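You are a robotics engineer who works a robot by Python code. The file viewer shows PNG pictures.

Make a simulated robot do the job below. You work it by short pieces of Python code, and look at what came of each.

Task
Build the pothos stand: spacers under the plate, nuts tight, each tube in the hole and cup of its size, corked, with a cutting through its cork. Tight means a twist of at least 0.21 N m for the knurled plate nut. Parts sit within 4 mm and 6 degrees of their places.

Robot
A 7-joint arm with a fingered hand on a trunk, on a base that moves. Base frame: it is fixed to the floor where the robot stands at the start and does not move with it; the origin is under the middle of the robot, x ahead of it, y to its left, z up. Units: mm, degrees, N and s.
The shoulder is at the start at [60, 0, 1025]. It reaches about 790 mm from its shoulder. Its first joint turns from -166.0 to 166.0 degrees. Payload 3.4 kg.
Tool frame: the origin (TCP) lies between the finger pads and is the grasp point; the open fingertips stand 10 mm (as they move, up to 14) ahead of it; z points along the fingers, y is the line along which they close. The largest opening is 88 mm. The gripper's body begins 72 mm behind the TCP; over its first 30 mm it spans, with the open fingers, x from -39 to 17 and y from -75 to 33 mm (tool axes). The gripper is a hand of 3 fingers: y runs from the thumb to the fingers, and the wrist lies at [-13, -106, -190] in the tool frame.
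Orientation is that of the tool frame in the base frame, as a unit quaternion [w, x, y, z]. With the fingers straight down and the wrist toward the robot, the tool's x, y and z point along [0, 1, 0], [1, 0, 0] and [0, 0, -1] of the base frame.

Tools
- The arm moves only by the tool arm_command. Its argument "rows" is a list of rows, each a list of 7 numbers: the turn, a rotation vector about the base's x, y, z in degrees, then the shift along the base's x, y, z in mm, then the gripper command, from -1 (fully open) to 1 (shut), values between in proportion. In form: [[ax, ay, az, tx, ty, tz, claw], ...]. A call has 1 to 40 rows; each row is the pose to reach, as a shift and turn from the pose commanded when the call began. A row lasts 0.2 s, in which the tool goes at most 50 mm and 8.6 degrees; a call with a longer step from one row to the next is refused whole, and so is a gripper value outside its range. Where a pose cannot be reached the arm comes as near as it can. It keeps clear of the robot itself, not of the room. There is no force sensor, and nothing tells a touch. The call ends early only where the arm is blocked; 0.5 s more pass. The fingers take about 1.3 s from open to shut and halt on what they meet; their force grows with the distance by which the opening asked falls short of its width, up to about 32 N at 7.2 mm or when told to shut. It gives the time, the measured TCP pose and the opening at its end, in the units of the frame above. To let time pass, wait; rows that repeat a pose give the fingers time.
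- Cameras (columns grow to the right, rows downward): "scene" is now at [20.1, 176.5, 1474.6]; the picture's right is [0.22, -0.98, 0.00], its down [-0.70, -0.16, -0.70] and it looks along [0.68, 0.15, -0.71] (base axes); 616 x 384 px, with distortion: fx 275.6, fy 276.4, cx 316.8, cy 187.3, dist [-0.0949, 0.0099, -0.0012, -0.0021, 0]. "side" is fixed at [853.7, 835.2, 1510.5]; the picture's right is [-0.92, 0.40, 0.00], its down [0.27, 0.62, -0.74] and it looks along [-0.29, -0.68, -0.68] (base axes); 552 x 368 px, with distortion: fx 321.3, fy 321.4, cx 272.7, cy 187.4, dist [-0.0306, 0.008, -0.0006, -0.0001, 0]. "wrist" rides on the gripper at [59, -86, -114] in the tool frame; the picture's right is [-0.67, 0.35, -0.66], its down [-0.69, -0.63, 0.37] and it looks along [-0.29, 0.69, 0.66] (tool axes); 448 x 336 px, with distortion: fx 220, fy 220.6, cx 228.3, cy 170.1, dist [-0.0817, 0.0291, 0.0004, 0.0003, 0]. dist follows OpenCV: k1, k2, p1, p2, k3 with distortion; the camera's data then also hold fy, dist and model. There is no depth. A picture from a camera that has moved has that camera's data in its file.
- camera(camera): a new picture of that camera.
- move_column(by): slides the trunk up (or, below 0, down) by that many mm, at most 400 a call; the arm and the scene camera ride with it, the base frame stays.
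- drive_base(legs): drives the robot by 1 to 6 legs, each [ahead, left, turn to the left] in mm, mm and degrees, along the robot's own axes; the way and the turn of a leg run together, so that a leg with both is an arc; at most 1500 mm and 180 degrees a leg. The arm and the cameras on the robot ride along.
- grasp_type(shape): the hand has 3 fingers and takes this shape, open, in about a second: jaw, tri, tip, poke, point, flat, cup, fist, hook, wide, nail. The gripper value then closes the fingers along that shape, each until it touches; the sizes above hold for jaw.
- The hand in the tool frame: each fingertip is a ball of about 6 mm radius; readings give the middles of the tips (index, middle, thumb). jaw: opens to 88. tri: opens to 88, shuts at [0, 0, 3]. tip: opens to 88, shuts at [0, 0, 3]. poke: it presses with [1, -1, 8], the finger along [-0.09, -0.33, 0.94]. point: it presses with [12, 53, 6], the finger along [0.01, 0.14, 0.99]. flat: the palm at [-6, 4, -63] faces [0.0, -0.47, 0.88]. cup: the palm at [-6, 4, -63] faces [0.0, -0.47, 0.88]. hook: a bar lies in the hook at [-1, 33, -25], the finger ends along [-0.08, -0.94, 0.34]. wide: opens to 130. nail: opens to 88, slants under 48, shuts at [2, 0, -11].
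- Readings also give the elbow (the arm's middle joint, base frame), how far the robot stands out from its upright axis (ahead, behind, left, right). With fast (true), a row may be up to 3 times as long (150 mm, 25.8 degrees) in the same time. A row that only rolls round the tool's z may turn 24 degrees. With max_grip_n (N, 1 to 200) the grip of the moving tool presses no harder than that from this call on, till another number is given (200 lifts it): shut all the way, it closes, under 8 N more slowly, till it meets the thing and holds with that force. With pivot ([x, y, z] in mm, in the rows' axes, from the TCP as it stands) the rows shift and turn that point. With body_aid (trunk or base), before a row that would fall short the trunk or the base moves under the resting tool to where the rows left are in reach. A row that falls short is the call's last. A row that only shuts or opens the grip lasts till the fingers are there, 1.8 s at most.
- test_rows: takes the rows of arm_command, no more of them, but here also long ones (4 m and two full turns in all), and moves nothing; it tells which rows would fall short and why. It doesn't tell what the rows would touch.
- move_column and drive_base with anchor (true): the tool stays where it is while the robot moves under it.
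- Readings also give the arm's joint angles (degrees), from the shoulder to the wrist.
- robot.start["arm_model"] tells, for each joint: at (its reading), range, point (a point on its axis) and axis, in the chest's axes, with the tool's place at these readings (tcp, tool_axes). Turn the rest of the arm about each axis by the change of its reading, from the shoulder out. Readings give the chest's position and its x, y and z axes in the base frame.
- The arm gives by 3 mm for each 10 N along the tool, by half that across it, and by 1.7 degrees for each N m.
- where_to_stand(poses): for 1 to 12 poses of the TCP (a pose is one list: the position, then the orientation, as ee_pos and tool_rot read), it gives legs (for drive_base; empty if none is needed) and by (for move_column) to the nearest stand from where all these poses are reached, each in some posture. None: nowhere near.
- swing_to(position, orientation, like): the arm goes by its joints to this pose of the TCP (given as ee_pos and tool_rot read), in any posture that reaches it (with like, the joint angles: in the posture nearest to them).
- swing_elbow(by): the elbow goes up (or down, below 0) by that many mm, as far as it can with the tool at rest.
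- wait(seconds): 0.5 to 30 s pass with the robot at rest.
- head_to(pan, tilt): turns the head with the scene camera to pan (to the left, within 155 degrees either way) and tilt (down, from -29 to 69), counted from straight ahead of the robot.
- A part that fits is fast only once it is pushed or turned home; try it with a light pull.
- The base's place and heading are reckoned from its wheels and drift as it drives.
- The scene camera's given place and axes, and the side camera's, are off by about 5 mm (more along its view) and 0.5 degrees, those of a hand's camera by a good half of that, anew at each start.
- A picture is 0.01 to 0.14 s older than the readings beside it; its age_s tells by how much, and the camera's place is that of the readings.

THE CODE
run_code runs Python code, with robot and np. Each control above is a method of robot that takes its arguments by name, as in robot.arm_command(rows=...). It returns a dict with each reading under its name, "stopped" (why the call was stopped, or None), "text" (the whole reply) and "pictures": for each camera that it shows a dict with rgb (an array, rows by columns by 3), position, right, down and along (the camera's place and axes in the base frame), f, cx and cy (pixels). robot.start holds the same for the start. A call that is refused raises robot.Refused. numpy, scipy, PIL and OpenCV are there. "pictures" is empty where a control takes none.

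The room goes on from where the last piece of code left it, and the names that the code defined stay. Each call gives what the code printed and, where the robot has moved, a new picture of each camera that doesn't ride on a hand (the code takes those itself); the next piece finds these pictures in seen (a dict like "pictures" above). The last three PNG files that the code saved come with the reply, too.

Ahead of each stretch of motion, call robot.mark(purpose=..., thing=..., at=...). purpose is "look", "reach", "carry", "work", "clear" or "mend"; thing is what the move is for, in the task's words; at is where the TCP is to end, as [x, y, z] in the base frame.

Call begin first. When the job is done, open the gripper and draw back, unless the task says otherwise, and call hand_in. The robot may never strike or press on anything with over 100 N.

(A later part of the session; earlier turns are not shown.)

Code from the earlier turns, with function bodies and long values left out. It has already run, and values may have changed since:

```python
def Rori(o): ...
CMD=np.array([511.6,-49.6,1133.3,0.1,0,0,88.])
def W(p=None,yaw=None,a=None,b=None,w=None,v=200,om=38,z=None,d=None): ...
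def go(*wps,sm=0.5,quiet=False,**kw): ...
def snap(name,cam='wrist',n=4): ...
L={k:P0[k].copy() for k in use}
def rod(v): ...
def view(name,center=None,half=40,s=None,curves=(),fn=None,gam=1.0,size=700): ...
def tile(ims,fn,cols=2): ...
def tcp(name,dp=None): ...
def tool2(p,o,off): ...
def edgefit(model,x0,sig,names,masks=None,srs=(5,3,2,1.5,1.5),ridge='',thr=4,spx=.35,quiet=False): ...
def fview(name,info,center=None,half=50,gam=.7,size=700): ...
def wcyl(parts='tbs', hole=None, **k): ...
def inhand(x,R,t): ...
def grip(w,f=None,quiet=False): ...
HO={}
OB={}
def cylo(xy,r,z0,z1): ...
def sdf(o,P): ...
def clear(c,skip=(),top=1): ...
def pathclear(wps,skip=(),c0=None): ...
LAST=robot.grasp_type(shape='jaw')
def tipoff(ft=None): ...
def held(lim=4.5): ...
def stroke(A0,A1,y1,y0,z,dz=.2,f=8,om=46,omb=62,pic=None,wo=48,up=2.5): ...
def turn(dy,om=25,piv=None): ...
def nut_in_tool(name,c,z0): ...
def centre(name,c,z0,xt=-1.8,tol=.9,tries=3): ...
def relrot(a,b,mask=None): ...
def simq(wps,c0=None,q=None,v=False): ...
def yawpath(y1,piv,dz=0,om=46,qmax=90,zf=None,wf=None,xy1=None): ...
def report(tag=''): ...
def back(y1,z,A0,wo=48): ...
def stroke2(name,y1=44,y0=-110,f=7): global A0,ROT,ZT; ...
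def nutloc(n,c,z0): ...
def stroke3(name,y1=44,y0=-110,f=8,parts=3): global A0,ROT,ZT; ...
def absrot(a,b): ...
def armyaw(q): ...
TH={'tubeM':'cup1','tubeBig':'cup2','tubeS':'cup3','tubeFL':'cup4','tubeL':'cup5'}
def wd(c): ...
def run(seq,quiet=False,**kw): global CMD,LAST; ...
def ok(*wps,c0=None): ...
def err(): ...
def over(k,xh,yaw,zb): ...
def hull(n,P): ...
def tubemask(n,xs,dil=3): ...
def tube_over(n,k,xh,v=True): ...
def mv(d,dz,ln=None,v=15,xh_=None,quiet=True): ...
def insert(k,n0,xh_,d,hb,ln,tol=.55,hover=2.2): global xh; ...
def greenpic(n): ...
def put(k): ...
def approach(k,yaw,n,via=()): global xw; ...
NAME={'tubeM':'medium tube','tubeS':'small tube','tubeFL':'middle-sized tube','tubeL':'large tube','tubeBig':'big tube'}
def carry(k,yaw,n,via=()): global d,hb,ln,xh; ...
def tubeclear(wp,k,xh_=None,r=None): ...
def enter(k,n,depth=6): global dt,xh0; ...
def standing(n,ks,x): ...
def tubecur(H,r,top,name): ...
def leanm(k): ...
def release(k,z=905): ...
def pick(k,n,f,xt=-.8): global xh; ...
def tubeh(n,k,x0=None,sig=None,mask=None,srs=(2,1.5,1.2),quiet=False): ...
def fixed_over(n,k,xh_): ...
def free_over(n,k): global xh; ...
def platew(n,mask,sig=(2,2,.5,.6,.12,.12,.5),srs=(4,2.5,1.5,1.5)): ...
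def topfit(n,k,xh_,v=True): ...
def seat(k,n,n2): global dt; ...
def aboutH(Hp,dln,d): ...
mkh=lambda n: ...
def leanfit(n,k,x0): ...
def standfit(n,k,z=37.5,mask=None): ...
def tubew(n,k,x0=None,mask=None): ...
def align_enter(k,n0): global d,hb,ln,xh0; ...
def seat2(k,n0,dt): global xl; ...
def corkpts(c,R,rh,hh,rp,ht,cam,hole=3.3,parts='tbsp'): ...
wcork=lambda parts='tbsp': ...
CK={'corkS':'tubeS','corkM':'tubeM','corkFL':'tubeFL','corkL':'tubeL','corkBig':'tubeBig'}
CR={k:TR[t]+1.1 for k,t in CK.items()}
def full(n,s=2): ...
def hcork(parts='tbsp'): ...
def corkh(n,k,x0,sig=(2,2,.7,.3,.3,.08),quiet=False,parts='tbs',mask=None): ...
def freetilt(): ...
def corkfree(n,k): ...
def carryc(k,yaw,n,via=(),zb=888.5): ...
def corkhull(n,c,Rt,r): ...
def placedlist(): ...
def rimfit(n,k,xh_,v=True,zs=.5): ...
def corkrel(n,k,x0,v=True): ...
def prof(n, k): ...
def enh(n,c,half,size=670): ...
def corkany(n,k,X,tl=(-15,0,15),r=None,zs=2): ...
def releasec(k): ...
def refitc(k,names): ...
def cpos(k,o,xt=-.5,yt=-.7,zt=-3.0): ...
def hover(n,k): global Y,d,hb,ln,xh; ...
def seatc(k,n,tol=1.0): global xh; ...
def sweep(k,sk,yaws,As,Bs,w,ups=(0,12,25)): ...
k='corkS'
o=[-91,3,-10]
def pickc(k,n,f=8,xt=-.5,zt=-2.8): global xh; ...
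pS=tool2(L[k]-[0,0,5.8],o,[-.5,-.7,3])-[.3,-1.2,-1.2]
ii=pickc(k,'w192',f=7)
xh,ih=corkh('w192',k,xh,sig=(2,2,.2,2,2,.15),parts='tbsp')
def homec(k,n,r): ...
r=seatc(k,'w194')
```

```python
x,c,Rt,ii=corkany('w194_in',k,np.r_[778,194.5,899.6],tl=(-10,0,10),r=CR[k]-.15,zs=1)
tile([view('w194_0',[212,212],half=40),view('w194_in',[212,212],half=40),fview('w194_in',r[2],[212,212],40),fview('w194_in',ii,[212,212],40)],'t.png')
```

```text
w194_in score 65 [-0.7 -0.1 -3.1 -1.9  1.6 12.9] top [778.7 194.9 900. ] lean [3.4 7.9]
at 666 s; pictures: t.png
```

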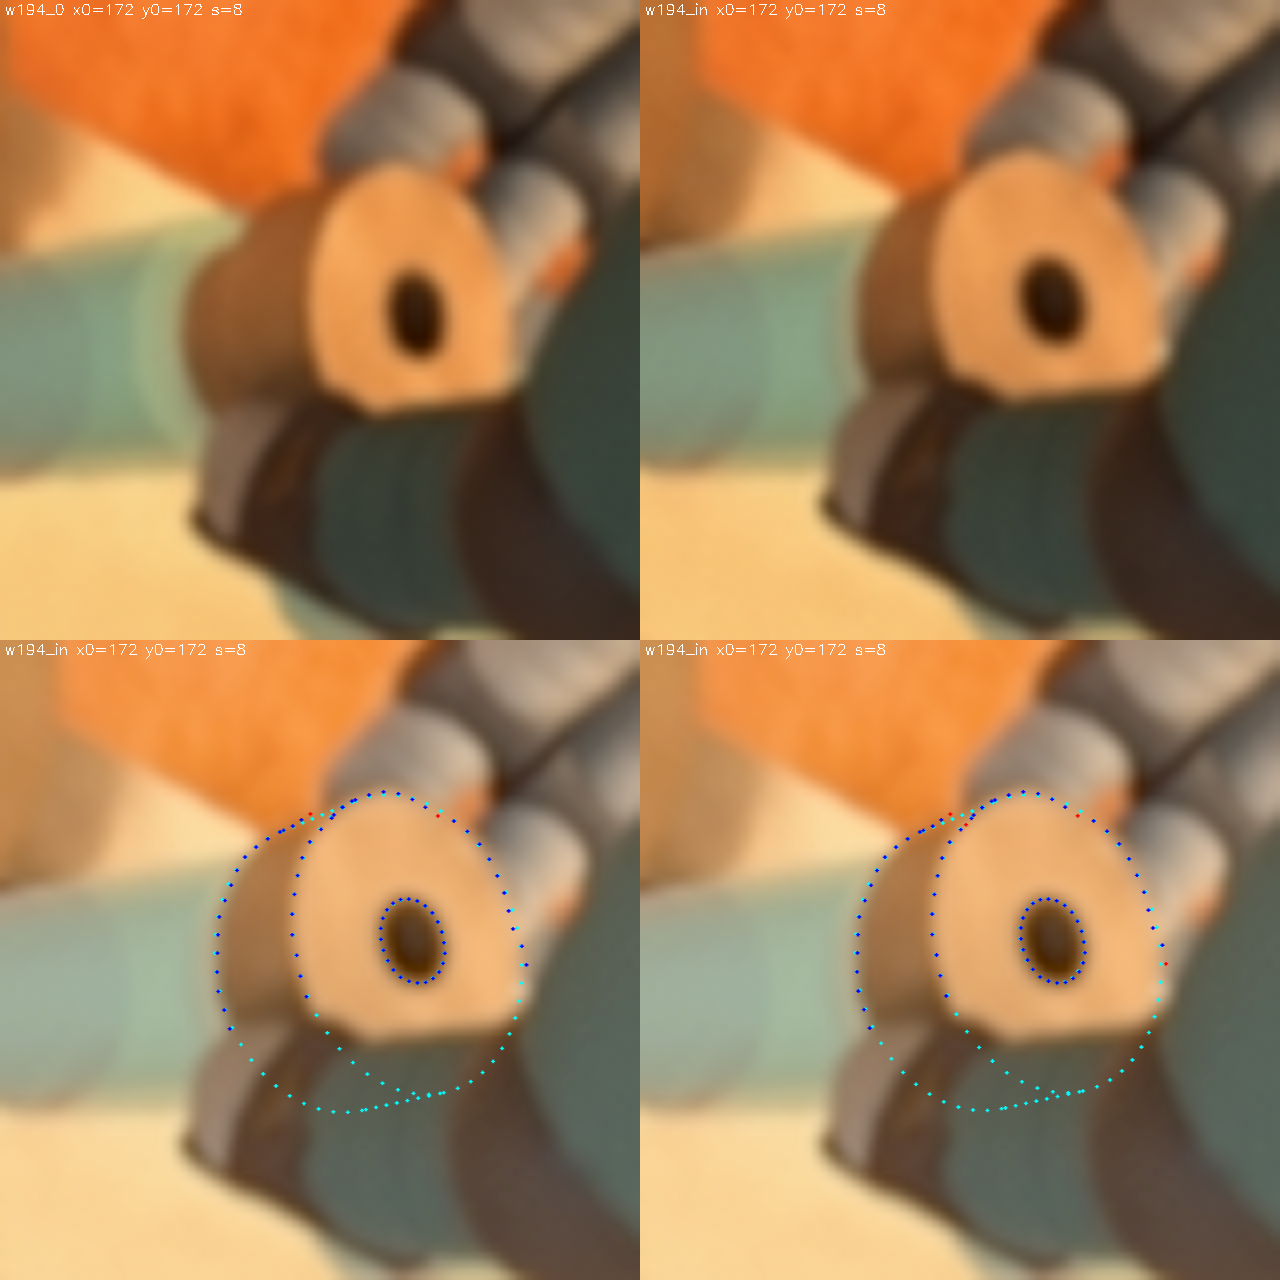

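```python
go(W(d=[-.7,-1.7,-1],v=8),W(d=[0,0,-3.5],v=10),sm=.2);print(LAST['fingertips']);snap('w195',n=2)
x,c,Rt,ii=corkany('w195',k,np.r_[778,193.5,895.5],tl=(-10,0,10),r=CR[k]-.15,zs=1)
tile([view('w195',[212,212],half=40),fview('w195',ii,[212,212],40)],'t.png')
```

```text
pos [776.7 195.3 893.4] err [-0.05  1.22 -0.09] ori [-28.12   1.24 -10.09] w 19.3 q [-12.7, 38.4, 1.6, 96.2, 122.4, -37.0, -96.8] stop None
[[4.9, 15.2, 3.3], [-9.5, 14.2, 4.4], [0.1, -17.1, 2.8]]
w195 score 64 [-1.2  0.5 -2.4 -2.5  2.9 12.9] top [777.2 193.6 895.8] lean [2.3 7. ]
at 667 s; pictures: scene, side, t.png
```

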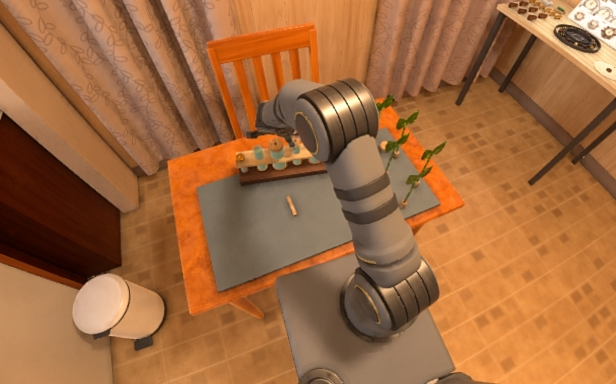

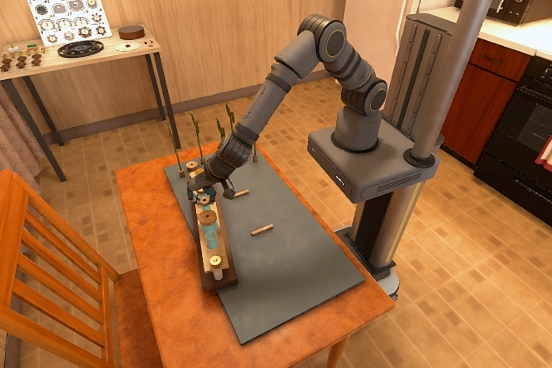

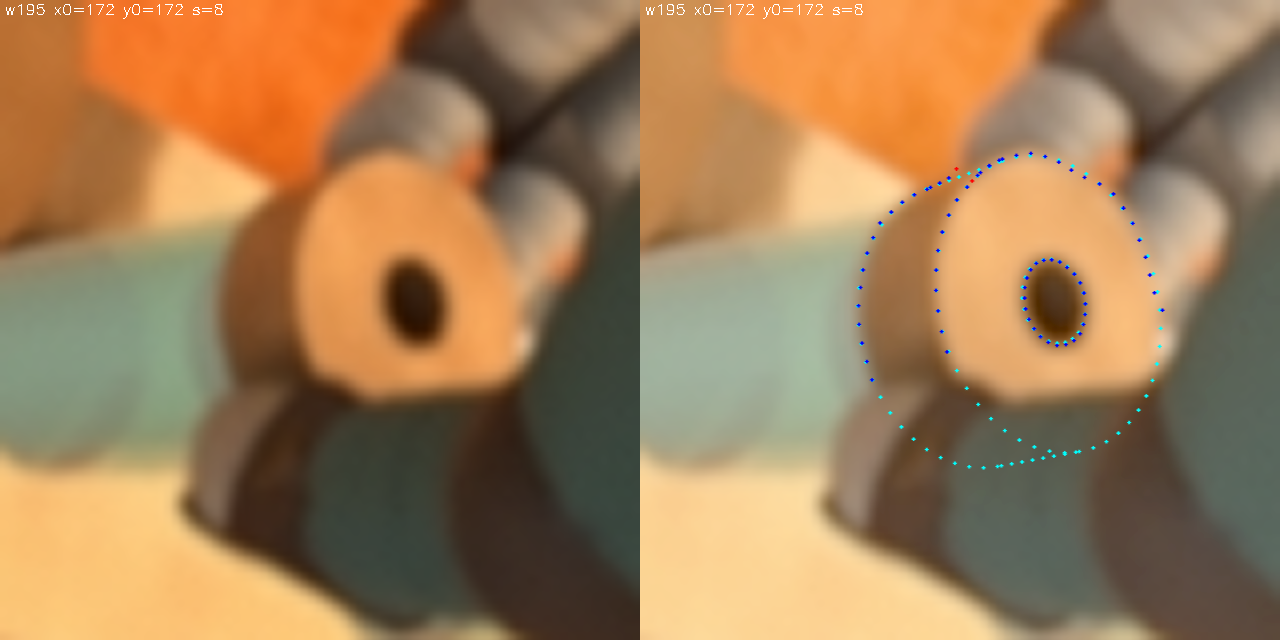

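```python
releasec(k);snap('w196',n=3)
x,c,Rt,ii=corkany('w196',k,np.r_[777.5,193.5,893.6],tl=(-10,0,10),r=CR[k]-.15,zs=1)
tile([view('w196',[212,212],half=40),fview('w196',ii,[212,212],40)],'t.png')
x,ii=edgefit(wcork('tb'),[*L['corkM'],15.5,11,11,21,3.7],[3,3,.2,.3,.2,.01,.01,.2],['w191'],srs=(4,2,1.5));x,ii=edgefit(wcork('tb'),[*L['corkL'],20.5,11,16,21,3.7],[3,3,.2,.3,.2,.01,.01,.2],['w191'],srs=(4,2,1.5))
for kk in('c4','c5'):x,ii=edgefit(wcyl('tsb'),HO[kk],[3,3,.3,.01,.01,.3,.01,.5],['w191'],srs=(4,2,1.5))
OB['corkLin_']=cylo(L['cup5'],20.5,883,894.5)
for kk,w in(('corkM',39),('corkL',49)):
    for r_ in sweep(kk,('corkLin_',) if kk=='corkL' else ('corkLin_',),np.arange(-150,-49,5),(-6,-3,0,3,6),(-12,-8,-4,0,4,8,12),w)[:7]:print(kk,r_)
OB.pop('corkLin_')
```

```text
open 37.4
w196 score 88 [-0.5  0.3 -1.4 -3.   9.2 12.9] top [777.1 194.2 894.5] lean [-1.1  1.6]
fit [764.59 -69.2  782.    15.53  11.    11.    21.     3.71] sd [0.04 0.16 0.2  0.04 0.14 0.01 0.01 0.07] {'w191': (95, 0.09)}
fit [ 758.54 -125.08  781.98   20.42   10.93   16.     21.      3.54] sd [0.06 0.24 0.2  0.06 0.13 0.01 0.01 0.11] {'w191': (95, 0.08)}
fit [ 714.77 -144.81  789.31   -0.     -0.      8.8    -0.     29.89] sd [0.15 0.46 0.29 0.01 0.01 0.08 0.01 0.28] {'w191': (117, 0.2)}
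fit [801.87 -97.59 789.47  -0.    -0.     8.97  -0.    29.83] sd [0.11 0.32 0.29 0.01 0.01 0.05 0.01 0.21] {'w191': (112, 0.19)}
corkM (10.3, np.int64(-145), 0, 12, [(10.3, 'corkL', 2), (10.4, 'nutB', 13), (12.1, 'plate', 13)])
corkM (10.3, np.int64(-145), 3, 12, [(10.3, 'corkL', 2), (11.7, 'nutB', 13), (14.0, 'c5l', 12)])
corkM (10.3, np.int64(-145), 6, 12, [(10.3, 'corkL', 2), (11.6, 'c5l', 12), (13.5, 'nutB', 13)])
corkM (10.1, np.int64(-150), 3, 12, [(10.1, 'c5l', 11), (19.6, 'corkL', 2), (28.9, 'c5h', 6)])
corkM (9.4, np.int64(-150), 0, 12, [(9.4, 'c5l', 11), (20.6, 'corkL', 2), (28.4, 'c5h', 6)])
corkM (9.1, np.int64(-150), -3, 12, [(9.1, 'c5l', 11), (21.6, 'corkL', 2), (28.0, 'c5h', 6)])
corkM (9.0, np.int64(-150), 6, 12, [(9.0, 'c5l', 12), (12.5, 'corkL', 2), (15.5, 'nutB', 13)])
corkL (7.9, np.int64(-60), -3, -12, [(7.9, 'corkM', 7), (8.7, 'nutB', 15), (10.1, 'c4l', 12)])
corkL (6.8, np.int64(-60), 0, -12, [(6.8, 'c4l', 12), (8.9, 'corkM', 7), (10.9, 'c5s', 11)])
corkL (6.4, np.int64(-65), 0, -12, [(6.4, 'corkM', 7), (9.6, 'c5l', 12), (10.4, 'c5s', 11)])
corkL (6.1, np.int64(-65), -3, -8, [(6.1, 'corkM', 7), (6.9, 'c4l', 12), (16.5, 'c5s', 11)])
corkL (6.0, np.int64(-65), 3, -12, [(6.0, 'c5l', 14), (7.7, 'corkM', 7), (8.1, 'c4l', 12)])
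corkL (5.2, np.int64(-65), -6, -8, [(5.2, 'corkM', 7), (10.4, 'nutB', 15), (11.4, 'c4l', 12)])
corkL (5.2, np.int64(-65), -3, -12, [(5.2, 'corkM', 7), (10.5, 'c5s', 11), (11.9, 'c5l', 12)])
at 668 s; pictures: scene, side, t.png
```

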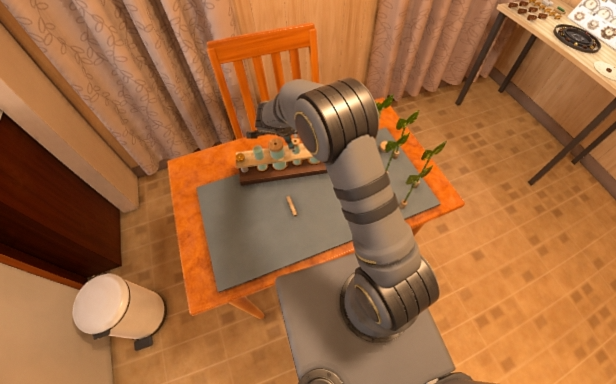

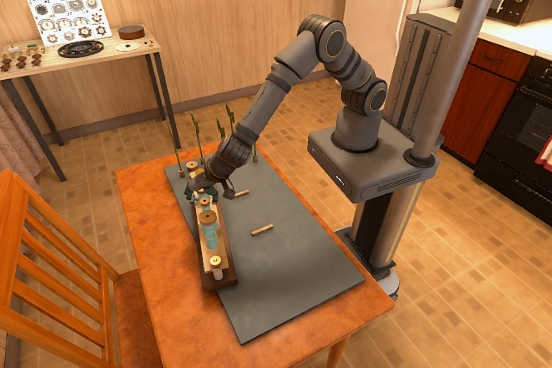

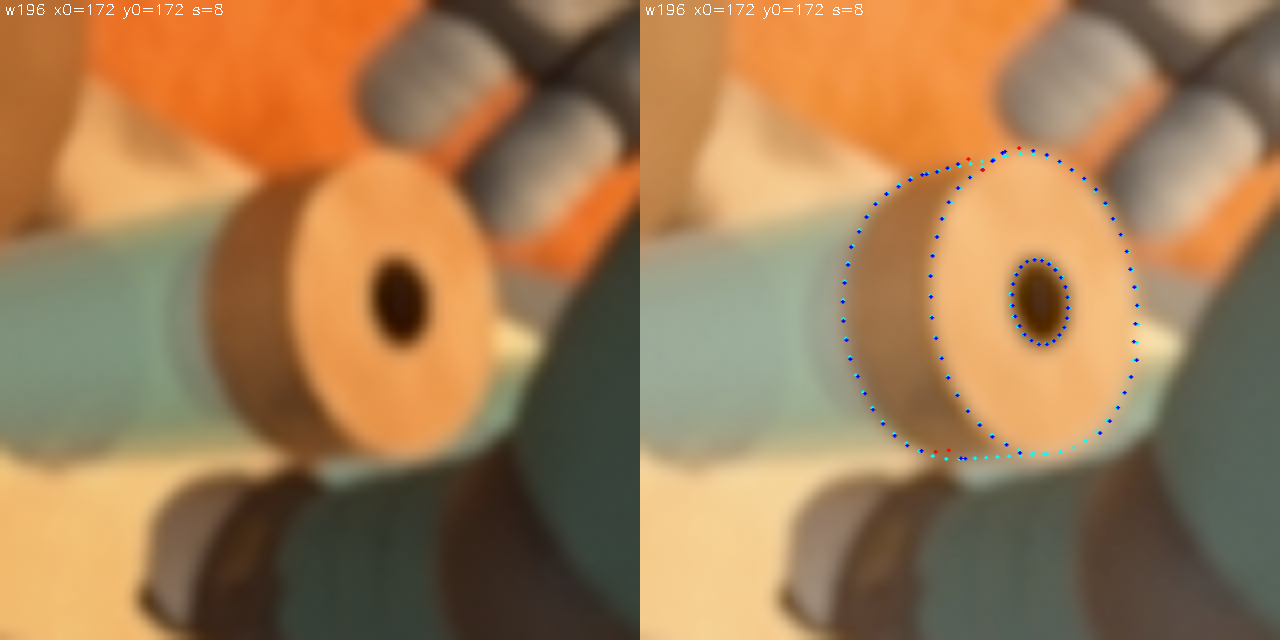

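```python
L['corkM'][:2]=[764.9,-69.3];L['corkL'][:2]=[758.9,-125.1]
for kk in('corkM','corkL'):OB[kk]=cylo(L[kk],CR[kk],760,782)
OB['corkLin_']=cylo(L['cup5'],20.5,883,894.5)
for r_ in sweep('corkM',('corkL',),np.arange(-120,-49,5),(-3,0,3),(-8,-4,0,4,8),41,ups=(0,20,40))[:6]:print('M after L',r_)
OB.pop('corkLin_')
for r_ in sweep('corkM',(),np.arange(-120,-49,5),(-6,-3,0,3,6),(-8,-4,0,4,8),37)[:6]:print('M first',r_)
for r_ in sweep('corkL',('corkM',),np.arange(-100,-49,2.5),(-6,-3,0,3),(-12,-8,-4,0,4,8),50,ups=(0,20,40))[:6]:print('L after M',r_)
for r_ in sweep('corkL',(),np.arange(-75,-44,2.5),(-6,-4,-2,0,2),(-16,-14,-12,-10,-8),49,ups=(0,20,40))[:6]:print('L first',r_)
```

```text
M after L (15.8, np.int64(-90), 3, 4, [(15.8, 'c5h', 2), (16.4, 'nutB', 12), (19.1, 'c5s', 11)])
M after L (15.7, np.int64(-90), 3, 8, [(15.7, 'c5h', 2), (16.5, 'nutB', 12), (21.6, 'c5s', 1)])
M after L (15.1, np.int64(-95), 3, 4, [(15.1, 'nutB', 12), (18.1, 'c5h', 2), (20.4, 'postR', 12)])
M after L (14.4, np.int64(-100), 3, 4, [(14.4, 'nutB', 12), (19.4, 'postR', 12), (20.5, 'c5h', 2)])
M after L (14.3, np.int64(-95), 3, 8, [(14.3, 'nutB', 12), (18.1, 'c5h', 2), (20.0, 'postR', 12)])
M after L (14.0, np.int64(-105), 3, 4, [(14.0, 'nutB', 12), (19.0, 'postR', 12), (19.8, 'c5l', 12)])
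M first (2.5, np.int64(-120), -6, 4, [(2.5, 'corkL', 2), (4.1, 'nutB', 13), (9.6, 'plate', 13)])
M first (2.3, np.int64(-120), -6, 0, [(2.3, 'corkL', 2), (10.3, 'nutB', 12), (11.9, 'plate', 13)])
M first (2.1, np.int64(-120), -3, 8, [(2.1, 'corkL', 2), (2.2, 'nutB', 13), (6.9, 'postR', 12)])
M first (2.1, np.int64(-95), -6, -4, [(2.1, 'corkL', 2), (2.5, 'nutB', 12), (6.0, 'postR', 12)])
M first (2.0, np.int64(-95), -6, -8, [(2.0, 'corkL', 2), (4.7, 'nutB', 12), (8.7, 'c5s', 11)])
M first (1.8, np.int64(-90), -6, -8, [(1.8, 'corkL', 5), (2.9, 'nutB', 12), (6.8, 'postR', 12)])
L after M (14.1, np.float64(-80.0), -6, -4, [(14.1, 'c5l', 12), (14.3, 'c4l', 13), (19.7, 'c5s', 11)])
L after M (12.3, np.float64(-77.5), -6, -4, [(12.3, 'c4l', 13), (17.0, 'c5l', 12), (20.4, 'c5s', 11)])
L after M (11.5, np.float64(-87.5), -6, 0, [(11.5, 'c4l', 10), (12.6, 'c5l', 16), (15.0, 'c4s', 10)])
L after M (11.1, np.float64(-82.5), -6, -4, [(11.1, 'c5l', 12), (16.2, 'c4l', 13), (18.8, 'c5s', 11)])
L after M (10.7, np.float64(-80.0), -3, -4, [(10.7, 'c4l', 13), (11.6, 'c5l', 16), (19.9, 'c5s', 11)])
L after M (10.4, np.float64(-75.0), -6, -4, [(10.4, 'c4l', 13), (20.0, 'c5l', 12), (21.1, 'c5s', 11)])
L first (6.1, np.float64(-62.5), -6, -10, [(6.1, 'nutB', 15), (6.3, 'corkM', 7), (10.7, 'plate', 15)])
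L first (6.0, np.float64(-62.5), -6, -8, [(6.0, 'nutB', 15), (6.8, 'corkM', 7), (9.4, 'c4l', 12)])
L first (5.9, np.float64(-65.0), -4, -8, [(5.9, 'corkM', 7), (8.1, 'c4l', 12), (14.7, 'nutB', 15)])
L first (5.5, np.float64(-65.0), -4, -10, [(5.5, 'corkM', 7), (11.6, 'c4l', 12), (13.9, 'c5s', 11)])
L first (5.5, np.float64(-62.5), -4, -10, [(5.5, 'c5l', 11), (8.4, 'c4l', 13), (14.1, 'c5s', 11)])
L first (5.4, np.float64(-67.5), -2, -8, [(5.4, 'corkM', 7), (7.3, 'c4l', 12), (16.6, 'c5s', 11)])
at 668 s; pictures: none, as the robot has not moved
```

```python
k='corkM'
for o in([-90,3,4],[-90,0,4],[-88,0,4],[-92,0,2],[-90,-2,4]):
    p=tool2(L[k]-[0,0,5.0],o,[-.5,.3,3]);print(o,p.round(1),[clear(np.r_[p+[0,0,u],o,38],(k,),top=3) for u in(0,40,90)],wd(np.r_[p,o]).round())
o=[-90,1,4];pM=tool2(L[k]-[0,0,5.0],o,[-.5,.3,3])-[.3,-1,-1.6]
wp=[W(z=918,v=80),W([768,60,935],-65,1,0,w=38,v=170),W(pM+[0,22,125],*o,v=150),W(pM+[0,1,22],v=130)]
print(pathclear(wp[1:],skip=(k,),c0=np.r_[CMD[:2],918,CMD[3:]]),simq(wp,v=False),ok(*wp,W(pM)))
```

```text
[-90, 3, 4] [765.2 -69.2 780. ] [[(-2.3, 'corkL', 4), (15.8, 'c5h', 2), (16.6, 'nutB', 12)], [(17.4, 'c5l', 11), (19.3, 'c5s', 11), (19.9, 'c4l', 10)], [(16.7, 'c5l', 11), (18.4, 'c4l', 10), (19.9, 'c5s', 0)]] 495.0
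[-90, 0, 4] [765.2 -69.  780. ] [[(-0.7, 'corkL', 5), (11.1, 'nutB', 12), (15.8, 'c5h', 1)], [(17.0, 'c5l', 11), (19.6, 'c5s', 0), (21.3, 'c4l', 10)], [(16.4, 'c5l', 11), (19.7, 'c5s', 0), (20.1, 'c4l', 10)]] 494.0
[-88, 0, 4] [765.2 -69.  780. ] [[(-1.1, 'corkL', 5), (11.7, 'nutB', 12), (14.6, 'c5h', 1)], [(16.7, 'c5l', 11), (18.6, 'c5s', 0), (21.6, 'c4l', 10)], [(15.8, 'c5l', 11), (18.6, 'c5s', 0), (20.4, 'c4l', 10)]] 491.0
[-92, 0, 2] [765.3 -69.  780. ] [[(-0.2, 'corkL', 5), (11.0, 'nutB', 12), (15.4, 'postR', 12)], [(14.1, 'c5l', 11), (18.1, 'c5s', 11), (23.1, 'c4l', 10)], [(14.1, 'c5l', 11), (18.6, 'c5s', 0), (21.7, 'c4l', 3)]] 503.0
[-90, -2, 4] [765.2 -68.9 780. ] [[(-0.0, 'corkL', 5), (7.5, 'nutB', 12), (11.9, 'postR', 12)], [(16.7, 'c5l', 11), (19.5, 'c5s', 0), (22.5, 'c4l', 10)], [(16.2, 'c5l', 11), (19.5, 'c5s', 0), (20.9, 'c4l', 3)]] 493.0
((8.7, 'c5l', 0), array([766., -14., 914., -82.,   1.,   3.,  38.])) (array([  7.,  60., -12.,  78., 139., -39., -69.]), 19, np.float64(0.0)) True
at 668 s; pictures: scene, side
```

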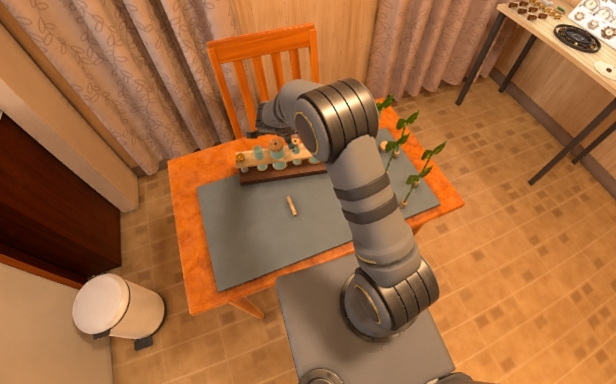

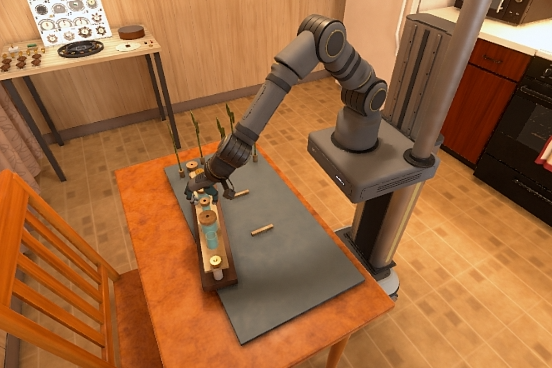

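```python
o=[-91,0.5,3];pM=tool2(L[k]-[0,0,5.0],o,[-.5,1.2,3])-[.3,-1,-1.6]
wp=[W(z=918,v=80),W([762,60,935],-68,1,0,w=37,v=170),W(pM+[-2,22,125],*o,v=150),W(pM+[0,0,20],v=130)]
cl=pathclear(wp[1:],skip=(k,),c0=np.r_[CMD[:2],918,CMD[3:]]);print(cl)
if cl[0][0]>7 and ok(*wp):
    robot.mark(purpose='reach',thing=NAME[k],at=pM.tolist());go(*wp,sm=.4);snap('w197',n=2);xh,ii=corkfree('w197',k);c=inhand(xh,*tcp('w197'))[0];print(c,LAST['fingertips'])
    tile([full('w197'),fview('w197',ii,L[k],48)],'t.png')
```

```text
((12.8, 'c5l', 0), array([763., -19., 912., -85.,   1.,   2.,  37.]))
pos [766.5 -68.8 800.3] err [ 1.54 -1.67 -1.33] ori [-91.25   0.6    2.74] w 37.6 q [6.0, 62.1, -12.3, 74.8, 141.0, -41.0, -69.7] stop None
expected [-2.4  0.7 18.7]
w197 cork in tool [-0.88  1.16 18.55 -0.55 -2.85 15.5 ] score 69 81
[766.45 -69.81 782.19] [[4.9, 24.8, 3.7], [-9.8, 24.8, 3.7], [0.3, -24.8, 3.1]]
at 672 s; pictures: scene, side, t.png
```

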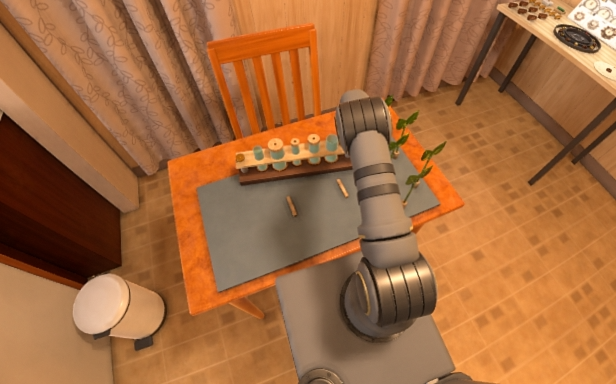

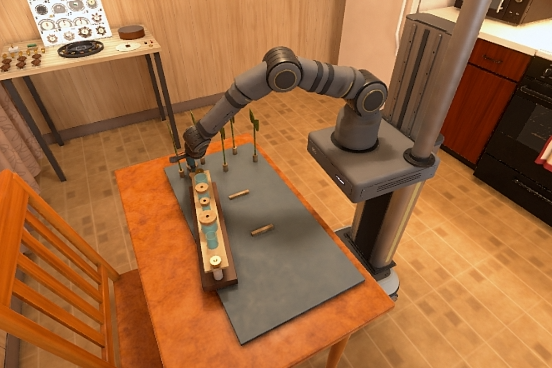

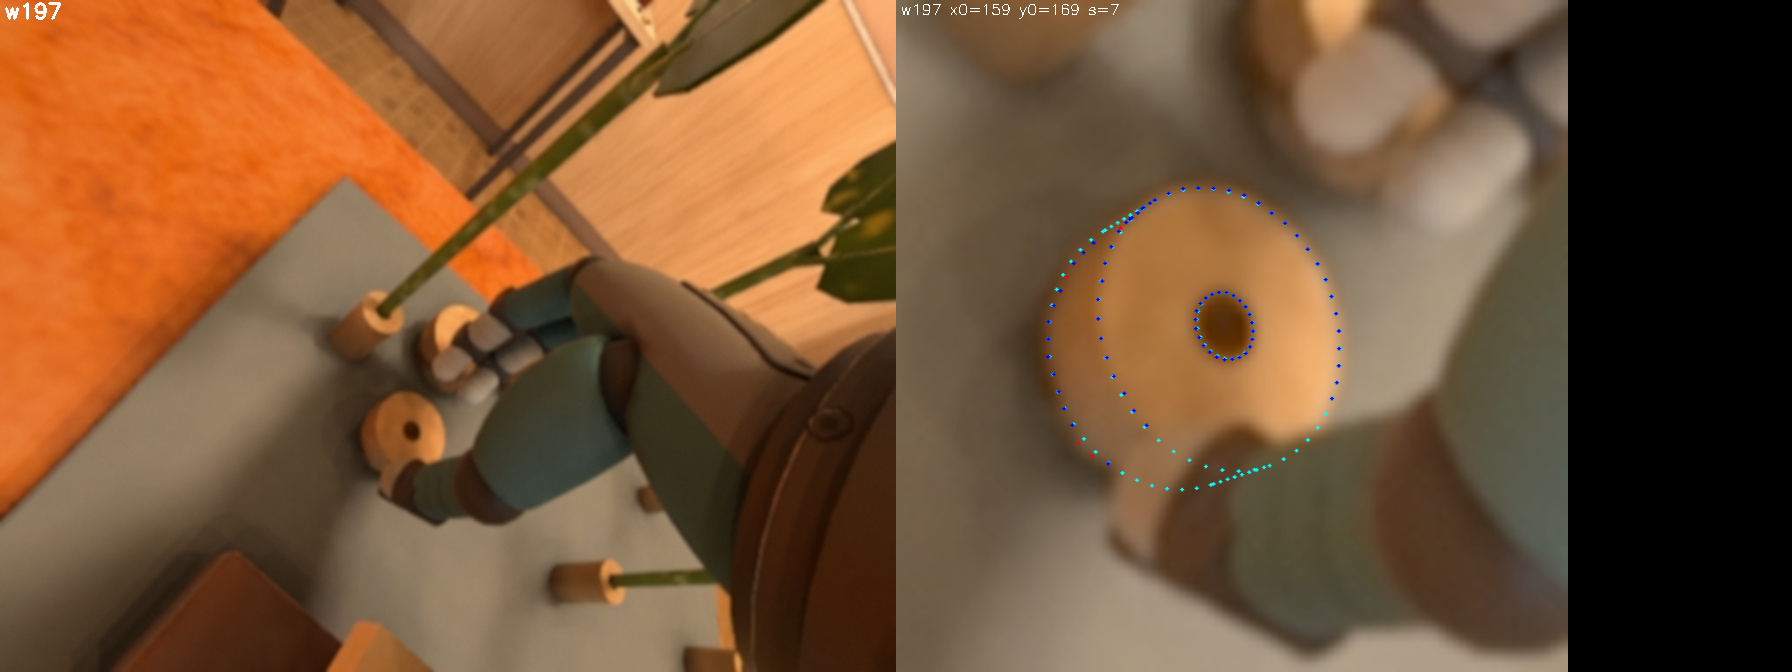

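```python
L[k][:2]=[766,-69.6]
go(W(d=[.7,0,-20.6],v=45),sm=.3);ii=pickc(k,'w198',f=7,zt=-2.4)
go(W(d=[-1,2,28],v=60),sm=.3);print(LAST['fingertips'],tipoff());snap('w198',n=2)
xh,ih=corkh('w198',k,xh,sig=(2,2,.2,2,2,.15),parts='tbsp');tile([fview('w198o',ii,[212,212],40),fview('w198',ih,[212,212],40),full('w198o'),full('w198')],'t.png')
```

```text
pos [767.1 -67.9 782.4] err [ 1.44 -0.77  1.37] ori [-91.26   0.03   2.86] w 36.6 q [5.8, 65.5, -12.4, 72.6, 140.1, -40.5, -67.7] stop None
expected [-1.   1.5  0.6]
w198o cork in tool [-1.47  1.57  0.7   0.11 -3.27 15.48] score 66 79
expected [0.1 1.1 1. ]
w198o cork in tool [-0.22  1.06  1.2   0.38 -3.24 15.46] score 69 79
expected [-0.4  0.9  0.6]
w198o cork in tool [-0.57  0.84  0.97  0.58 -3.39 15.46] score 65 76
grip 21.6 [[4.6, 16.0, 3.9], [-10.2, 14.3, 2.4], [-0.4, -21.2, 3.0]]
[-0.8 -2.2 19. ]
pos [764.7 -68.8 801.8] err [ 0.87 -1.33 -3.16] ori [-91.13   0.6    3.09] w 22.9 q [6.5, 61.3, -11.5, 75.7, 139.7, -40.9, -68.9] stop None
[[4.8, 19.0, 3.8], [-9.8, 15.7, 3.3], [0.2, -19.8, 2.2]] [ 1.5 -0.3 19.6]
w198 cork in tool [ 0.58  2.    0.84  1.74  0.33 15.8 ] score 64 89
at 677 s; pictures: scene, side, t.png
```

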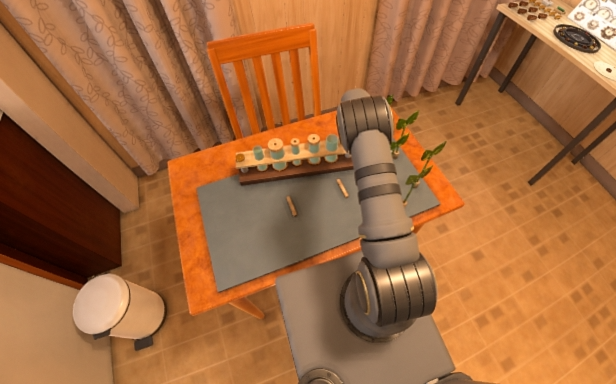

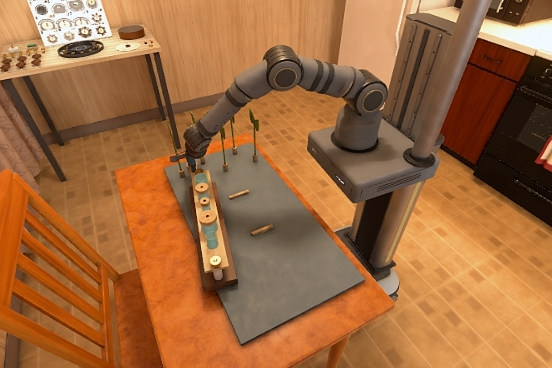

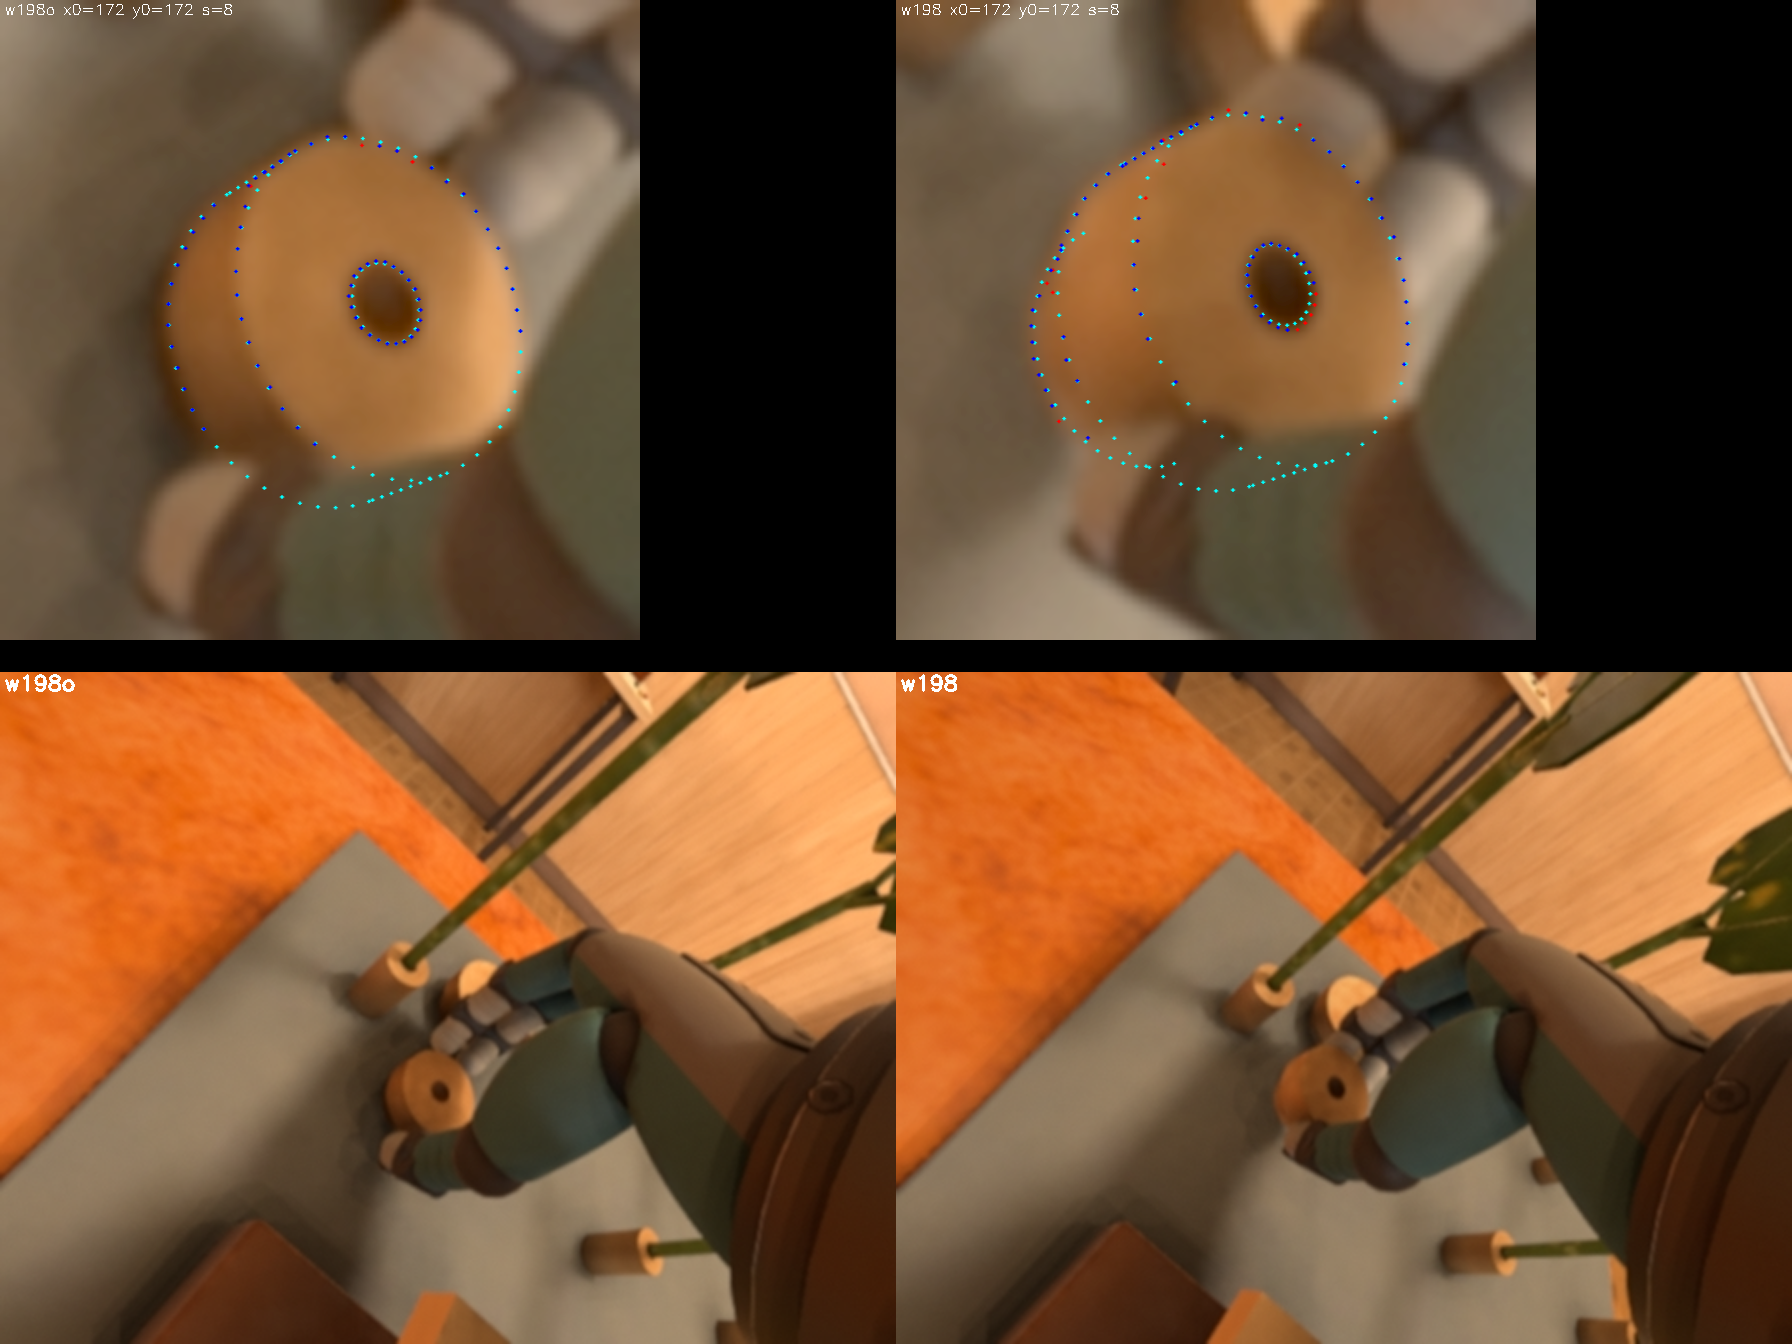

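```python
snap('w198b',n=5);print(LAST['fingertips'])
for z in(-4,-3,-2,-1,0):
    x,ih=corkh('w198b',k,np.r_[.58+(.84-z)*.51,2-(.84-z)*.75,z,1.7,.3],sig=(2,2,.1,2,2,.4),parts='tbsp')
```

```text
[[4.8, 19.0, 3.8], [-9.8, 15.7, 3.3], [0.2, -19.8, 2.2]]
w198b cork in tool [ 2.83 -1.61 -4.    2.12  0.39 15.19] score 72 88
w198b cork in tool [ 2.33 -0.86 -3.    2.21  0.41 15.35] score 72 88
w198b cork in tool [ 1.84 -0.12 -2.    2.23  0.51 15.5 ] score 71 88
w198b cork in tool [ 1.36  0.62 -1.01  2.27  0.44 15.65] score 70 86
w198b cork in tool [ 0.89  1.36 -0.01  2.41  0.35 15.8 ] score 69 88
at 677 s; pictures: none, as the robot has not moved
```

```python
xh,ih=corkh('w198b',k,np.r_[2.33,-.86,-3,2.2,.4],sig=(2,2,.1,2,2,.4),parts='tbsp')
go(W(d=[-1,3,16],v=50),sm=.3,max_grip_n=6);print(LAST['fingertips'],tipoff(),LAST['clock']);snap('w199',n=2)
xh,ih=corkh('w199',k,xh,sig=(2,2,.1,2,2,.4),parts='tbsp');tile([view(n,[212,212],half=40) for n in('w198b','w199')],'t.png')
```

```text
w198b cork in tool [ 2.33 -0.87 -3.    2.19  0.43 15.34] score 71 88
pos [763.9 -65.2 820.3] err [ 1.07 -0.73 -0.66] ori [-91.13   0.6    3.09] w 22.8 q [5.1, 58.3, -12.9, 77.9, 141.6, -41.3, -70.5] stop None
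[[5.4, 18.6, 2.7], [-9.0, 15.2, 1.9], [1.0, -20.5, 3.1]] [ 2.4 -0.9 19.7] 678.5
w199 cork in tool [ 3.29 -1.39 -3.   -0.88 -2.6  15.22] score 71 86
at 679 s; pictures: scene, side, t.png
```

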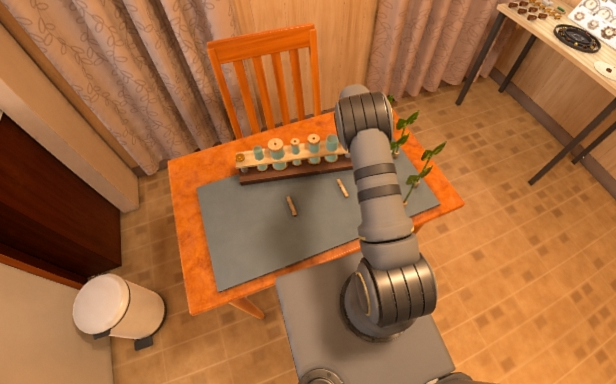

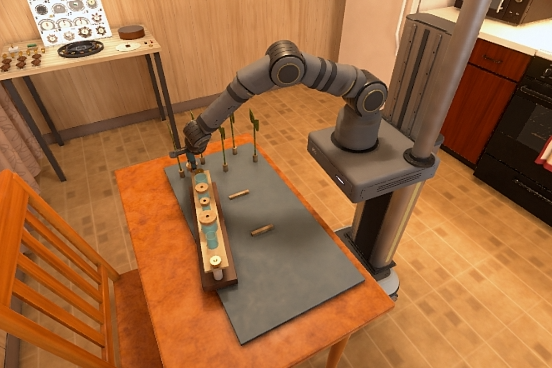

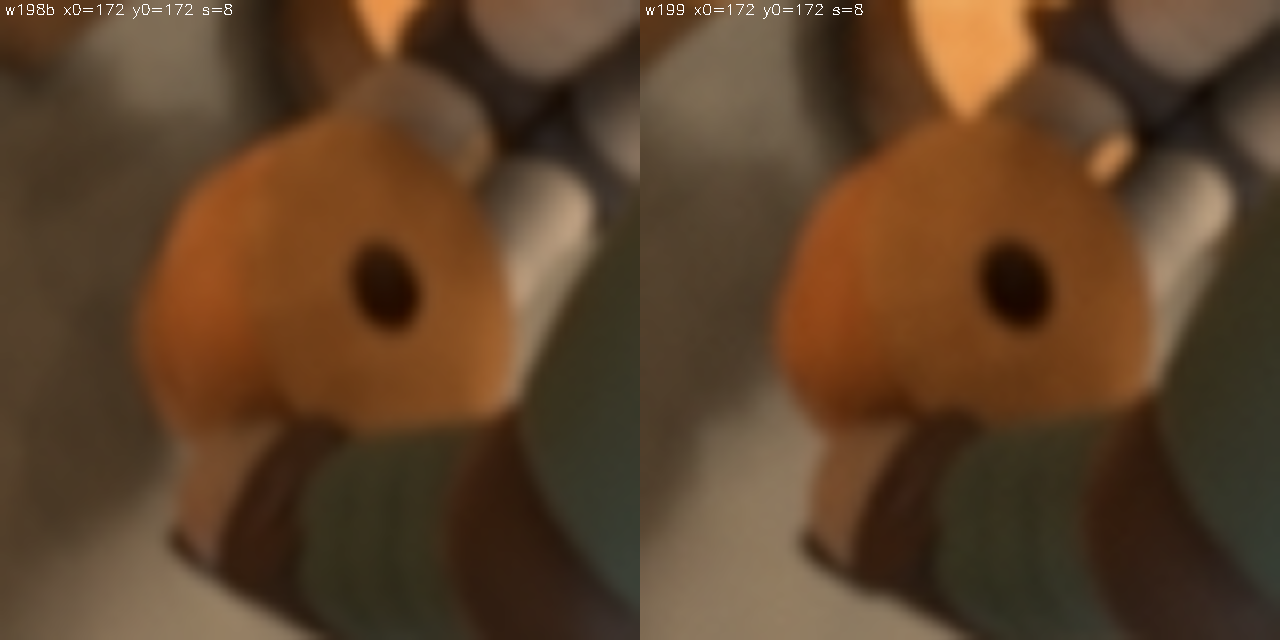

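```python
o=[-91,2,2];p=tool2([765,-62,782.6],o,xh[:3])-[.9,-.9,-1.4];print(p,clear(np.r_[p,o,38],(k,),top=3),clear(np.r_[p+[4,0,0],o,38],(k,),top=3))
robot.mark(purpose='mend',thing=NAME[k],at=p.tolist())
go(W(p,*o,v=75),sm=.25);grip(38);L[k][:2]=[765,-62];snap('w200',n=2);xh,ii=corkfree('w200',k);c=inhand(xh,*tcp('w200'))[0];print(c);L[k][:2]=c[:2]
tile([fview('w200',ii,[212,212],40),full('w200')],'t.png')
```

```text
[760.9  -62.33 780.84] [(4.4, 'corkL', 1), (13.0, 'nutB', 13), (17.4, 'postR', 12)] [(4.0, 'corkL', 4), (12.6, 'nutB', 13), (16.1, 'c5h', 1)]
pos [761.  -64.3 779. ] err [ 0.1  -1.97 -1.84] ori [-91.22   2.09   2.15] w 22.8 q [6.7, 64.4, -11.4, 74.2, 141.3, -40.0, -69.4] stop None
grip 35.9 [[4.8, 24.4, 3.9], [-9.3, 24.5, 3.9], [-0.2, -25.9, 3.8]]
expected [ 4.3 -2.2 -3. ]
w200 cork in tool [ 3.03 -1.69 -2.28 -1.84 -1.94 15.44] score 73 86
[763.71 -62.47 781.23]
at 681 s; pictures: scene, side, t.png
```

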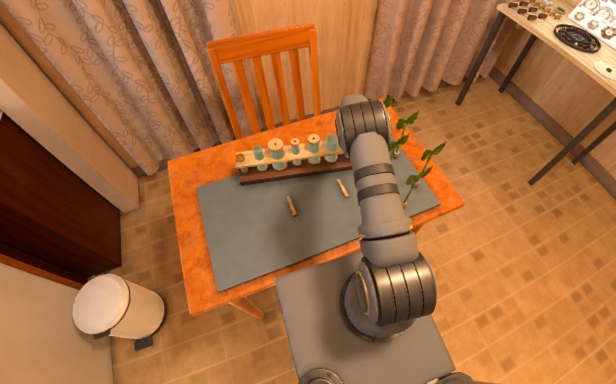

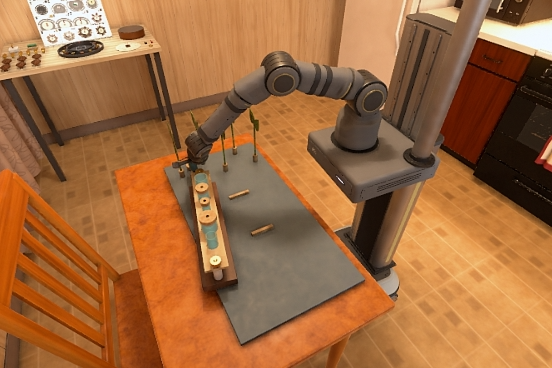

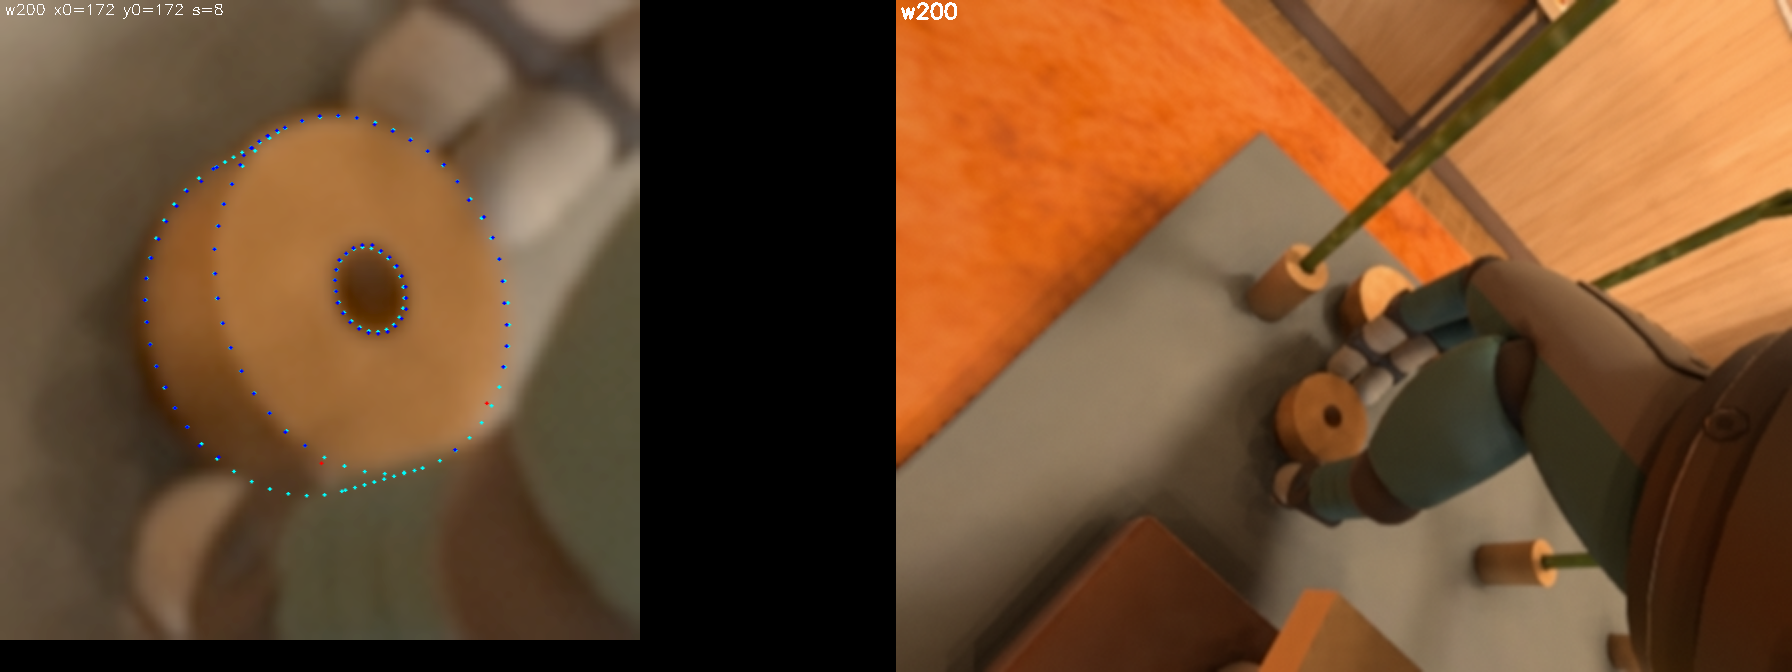

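```python
go(W(d=[4.4,1.3,0],v=30),sm=.2);L[k][:2]=[764,-62];ii=pickc(k,'w201',f=7,xt=-1.0)
go(W(d=[-1,2,30],v=60),sm=.3);print(LAST['fingertips'],tipoff());snap('w201',n=2)
xh[2]-=.4;xh,ih=corkh('w201',k,xh,sig=(2,2,.2,2,2,.15),parts='tbsp');tile([fview('w201o',ii,[212,212],40),fview('w201',ih,[212,212],40)],'t.png')
```

```text
pos [764.1 -61.2 779.7] err [-1.2  -0.17 -1.14] ori [-91.22   2.2    2.15] w 35.9 q [6.8, 64.9, -11.0, 73.0, 141.4, -40.8, -69.7] stop None
expected [-0.3  0.2 -2.6]
w201o cork in tool [-0.72 -0.   -2.4  -1.99 -2.49 15.48] score 67 79
grip 25.0 [[4.5, 18.9, 3.9], [-8.5, 19.5, 3.0], [-0.3, -19.1, 3.9]]
[-2.9  0.5 19.8]
pos [762.3 -59.7 809.9] err [-2.   -0.67 -0.94] ori [-91.22   1.97   2.16] w 24.9 q [7.0, 59.6, -10.1, 76.2, 141.0, -42.6, -71.0] stop None
[[5.6, 18.2, 3.2], [-8.5, 19.5, 3.0], [-0.3, -19.1, 3.9]] [-3.1  0.5 19.8]
w201 cork in tool [-1.22  0.59 -2.76 -0.99 -1.55 15.4 ] score 66 80
at 685 s; pictures: scene, side, t.png
```

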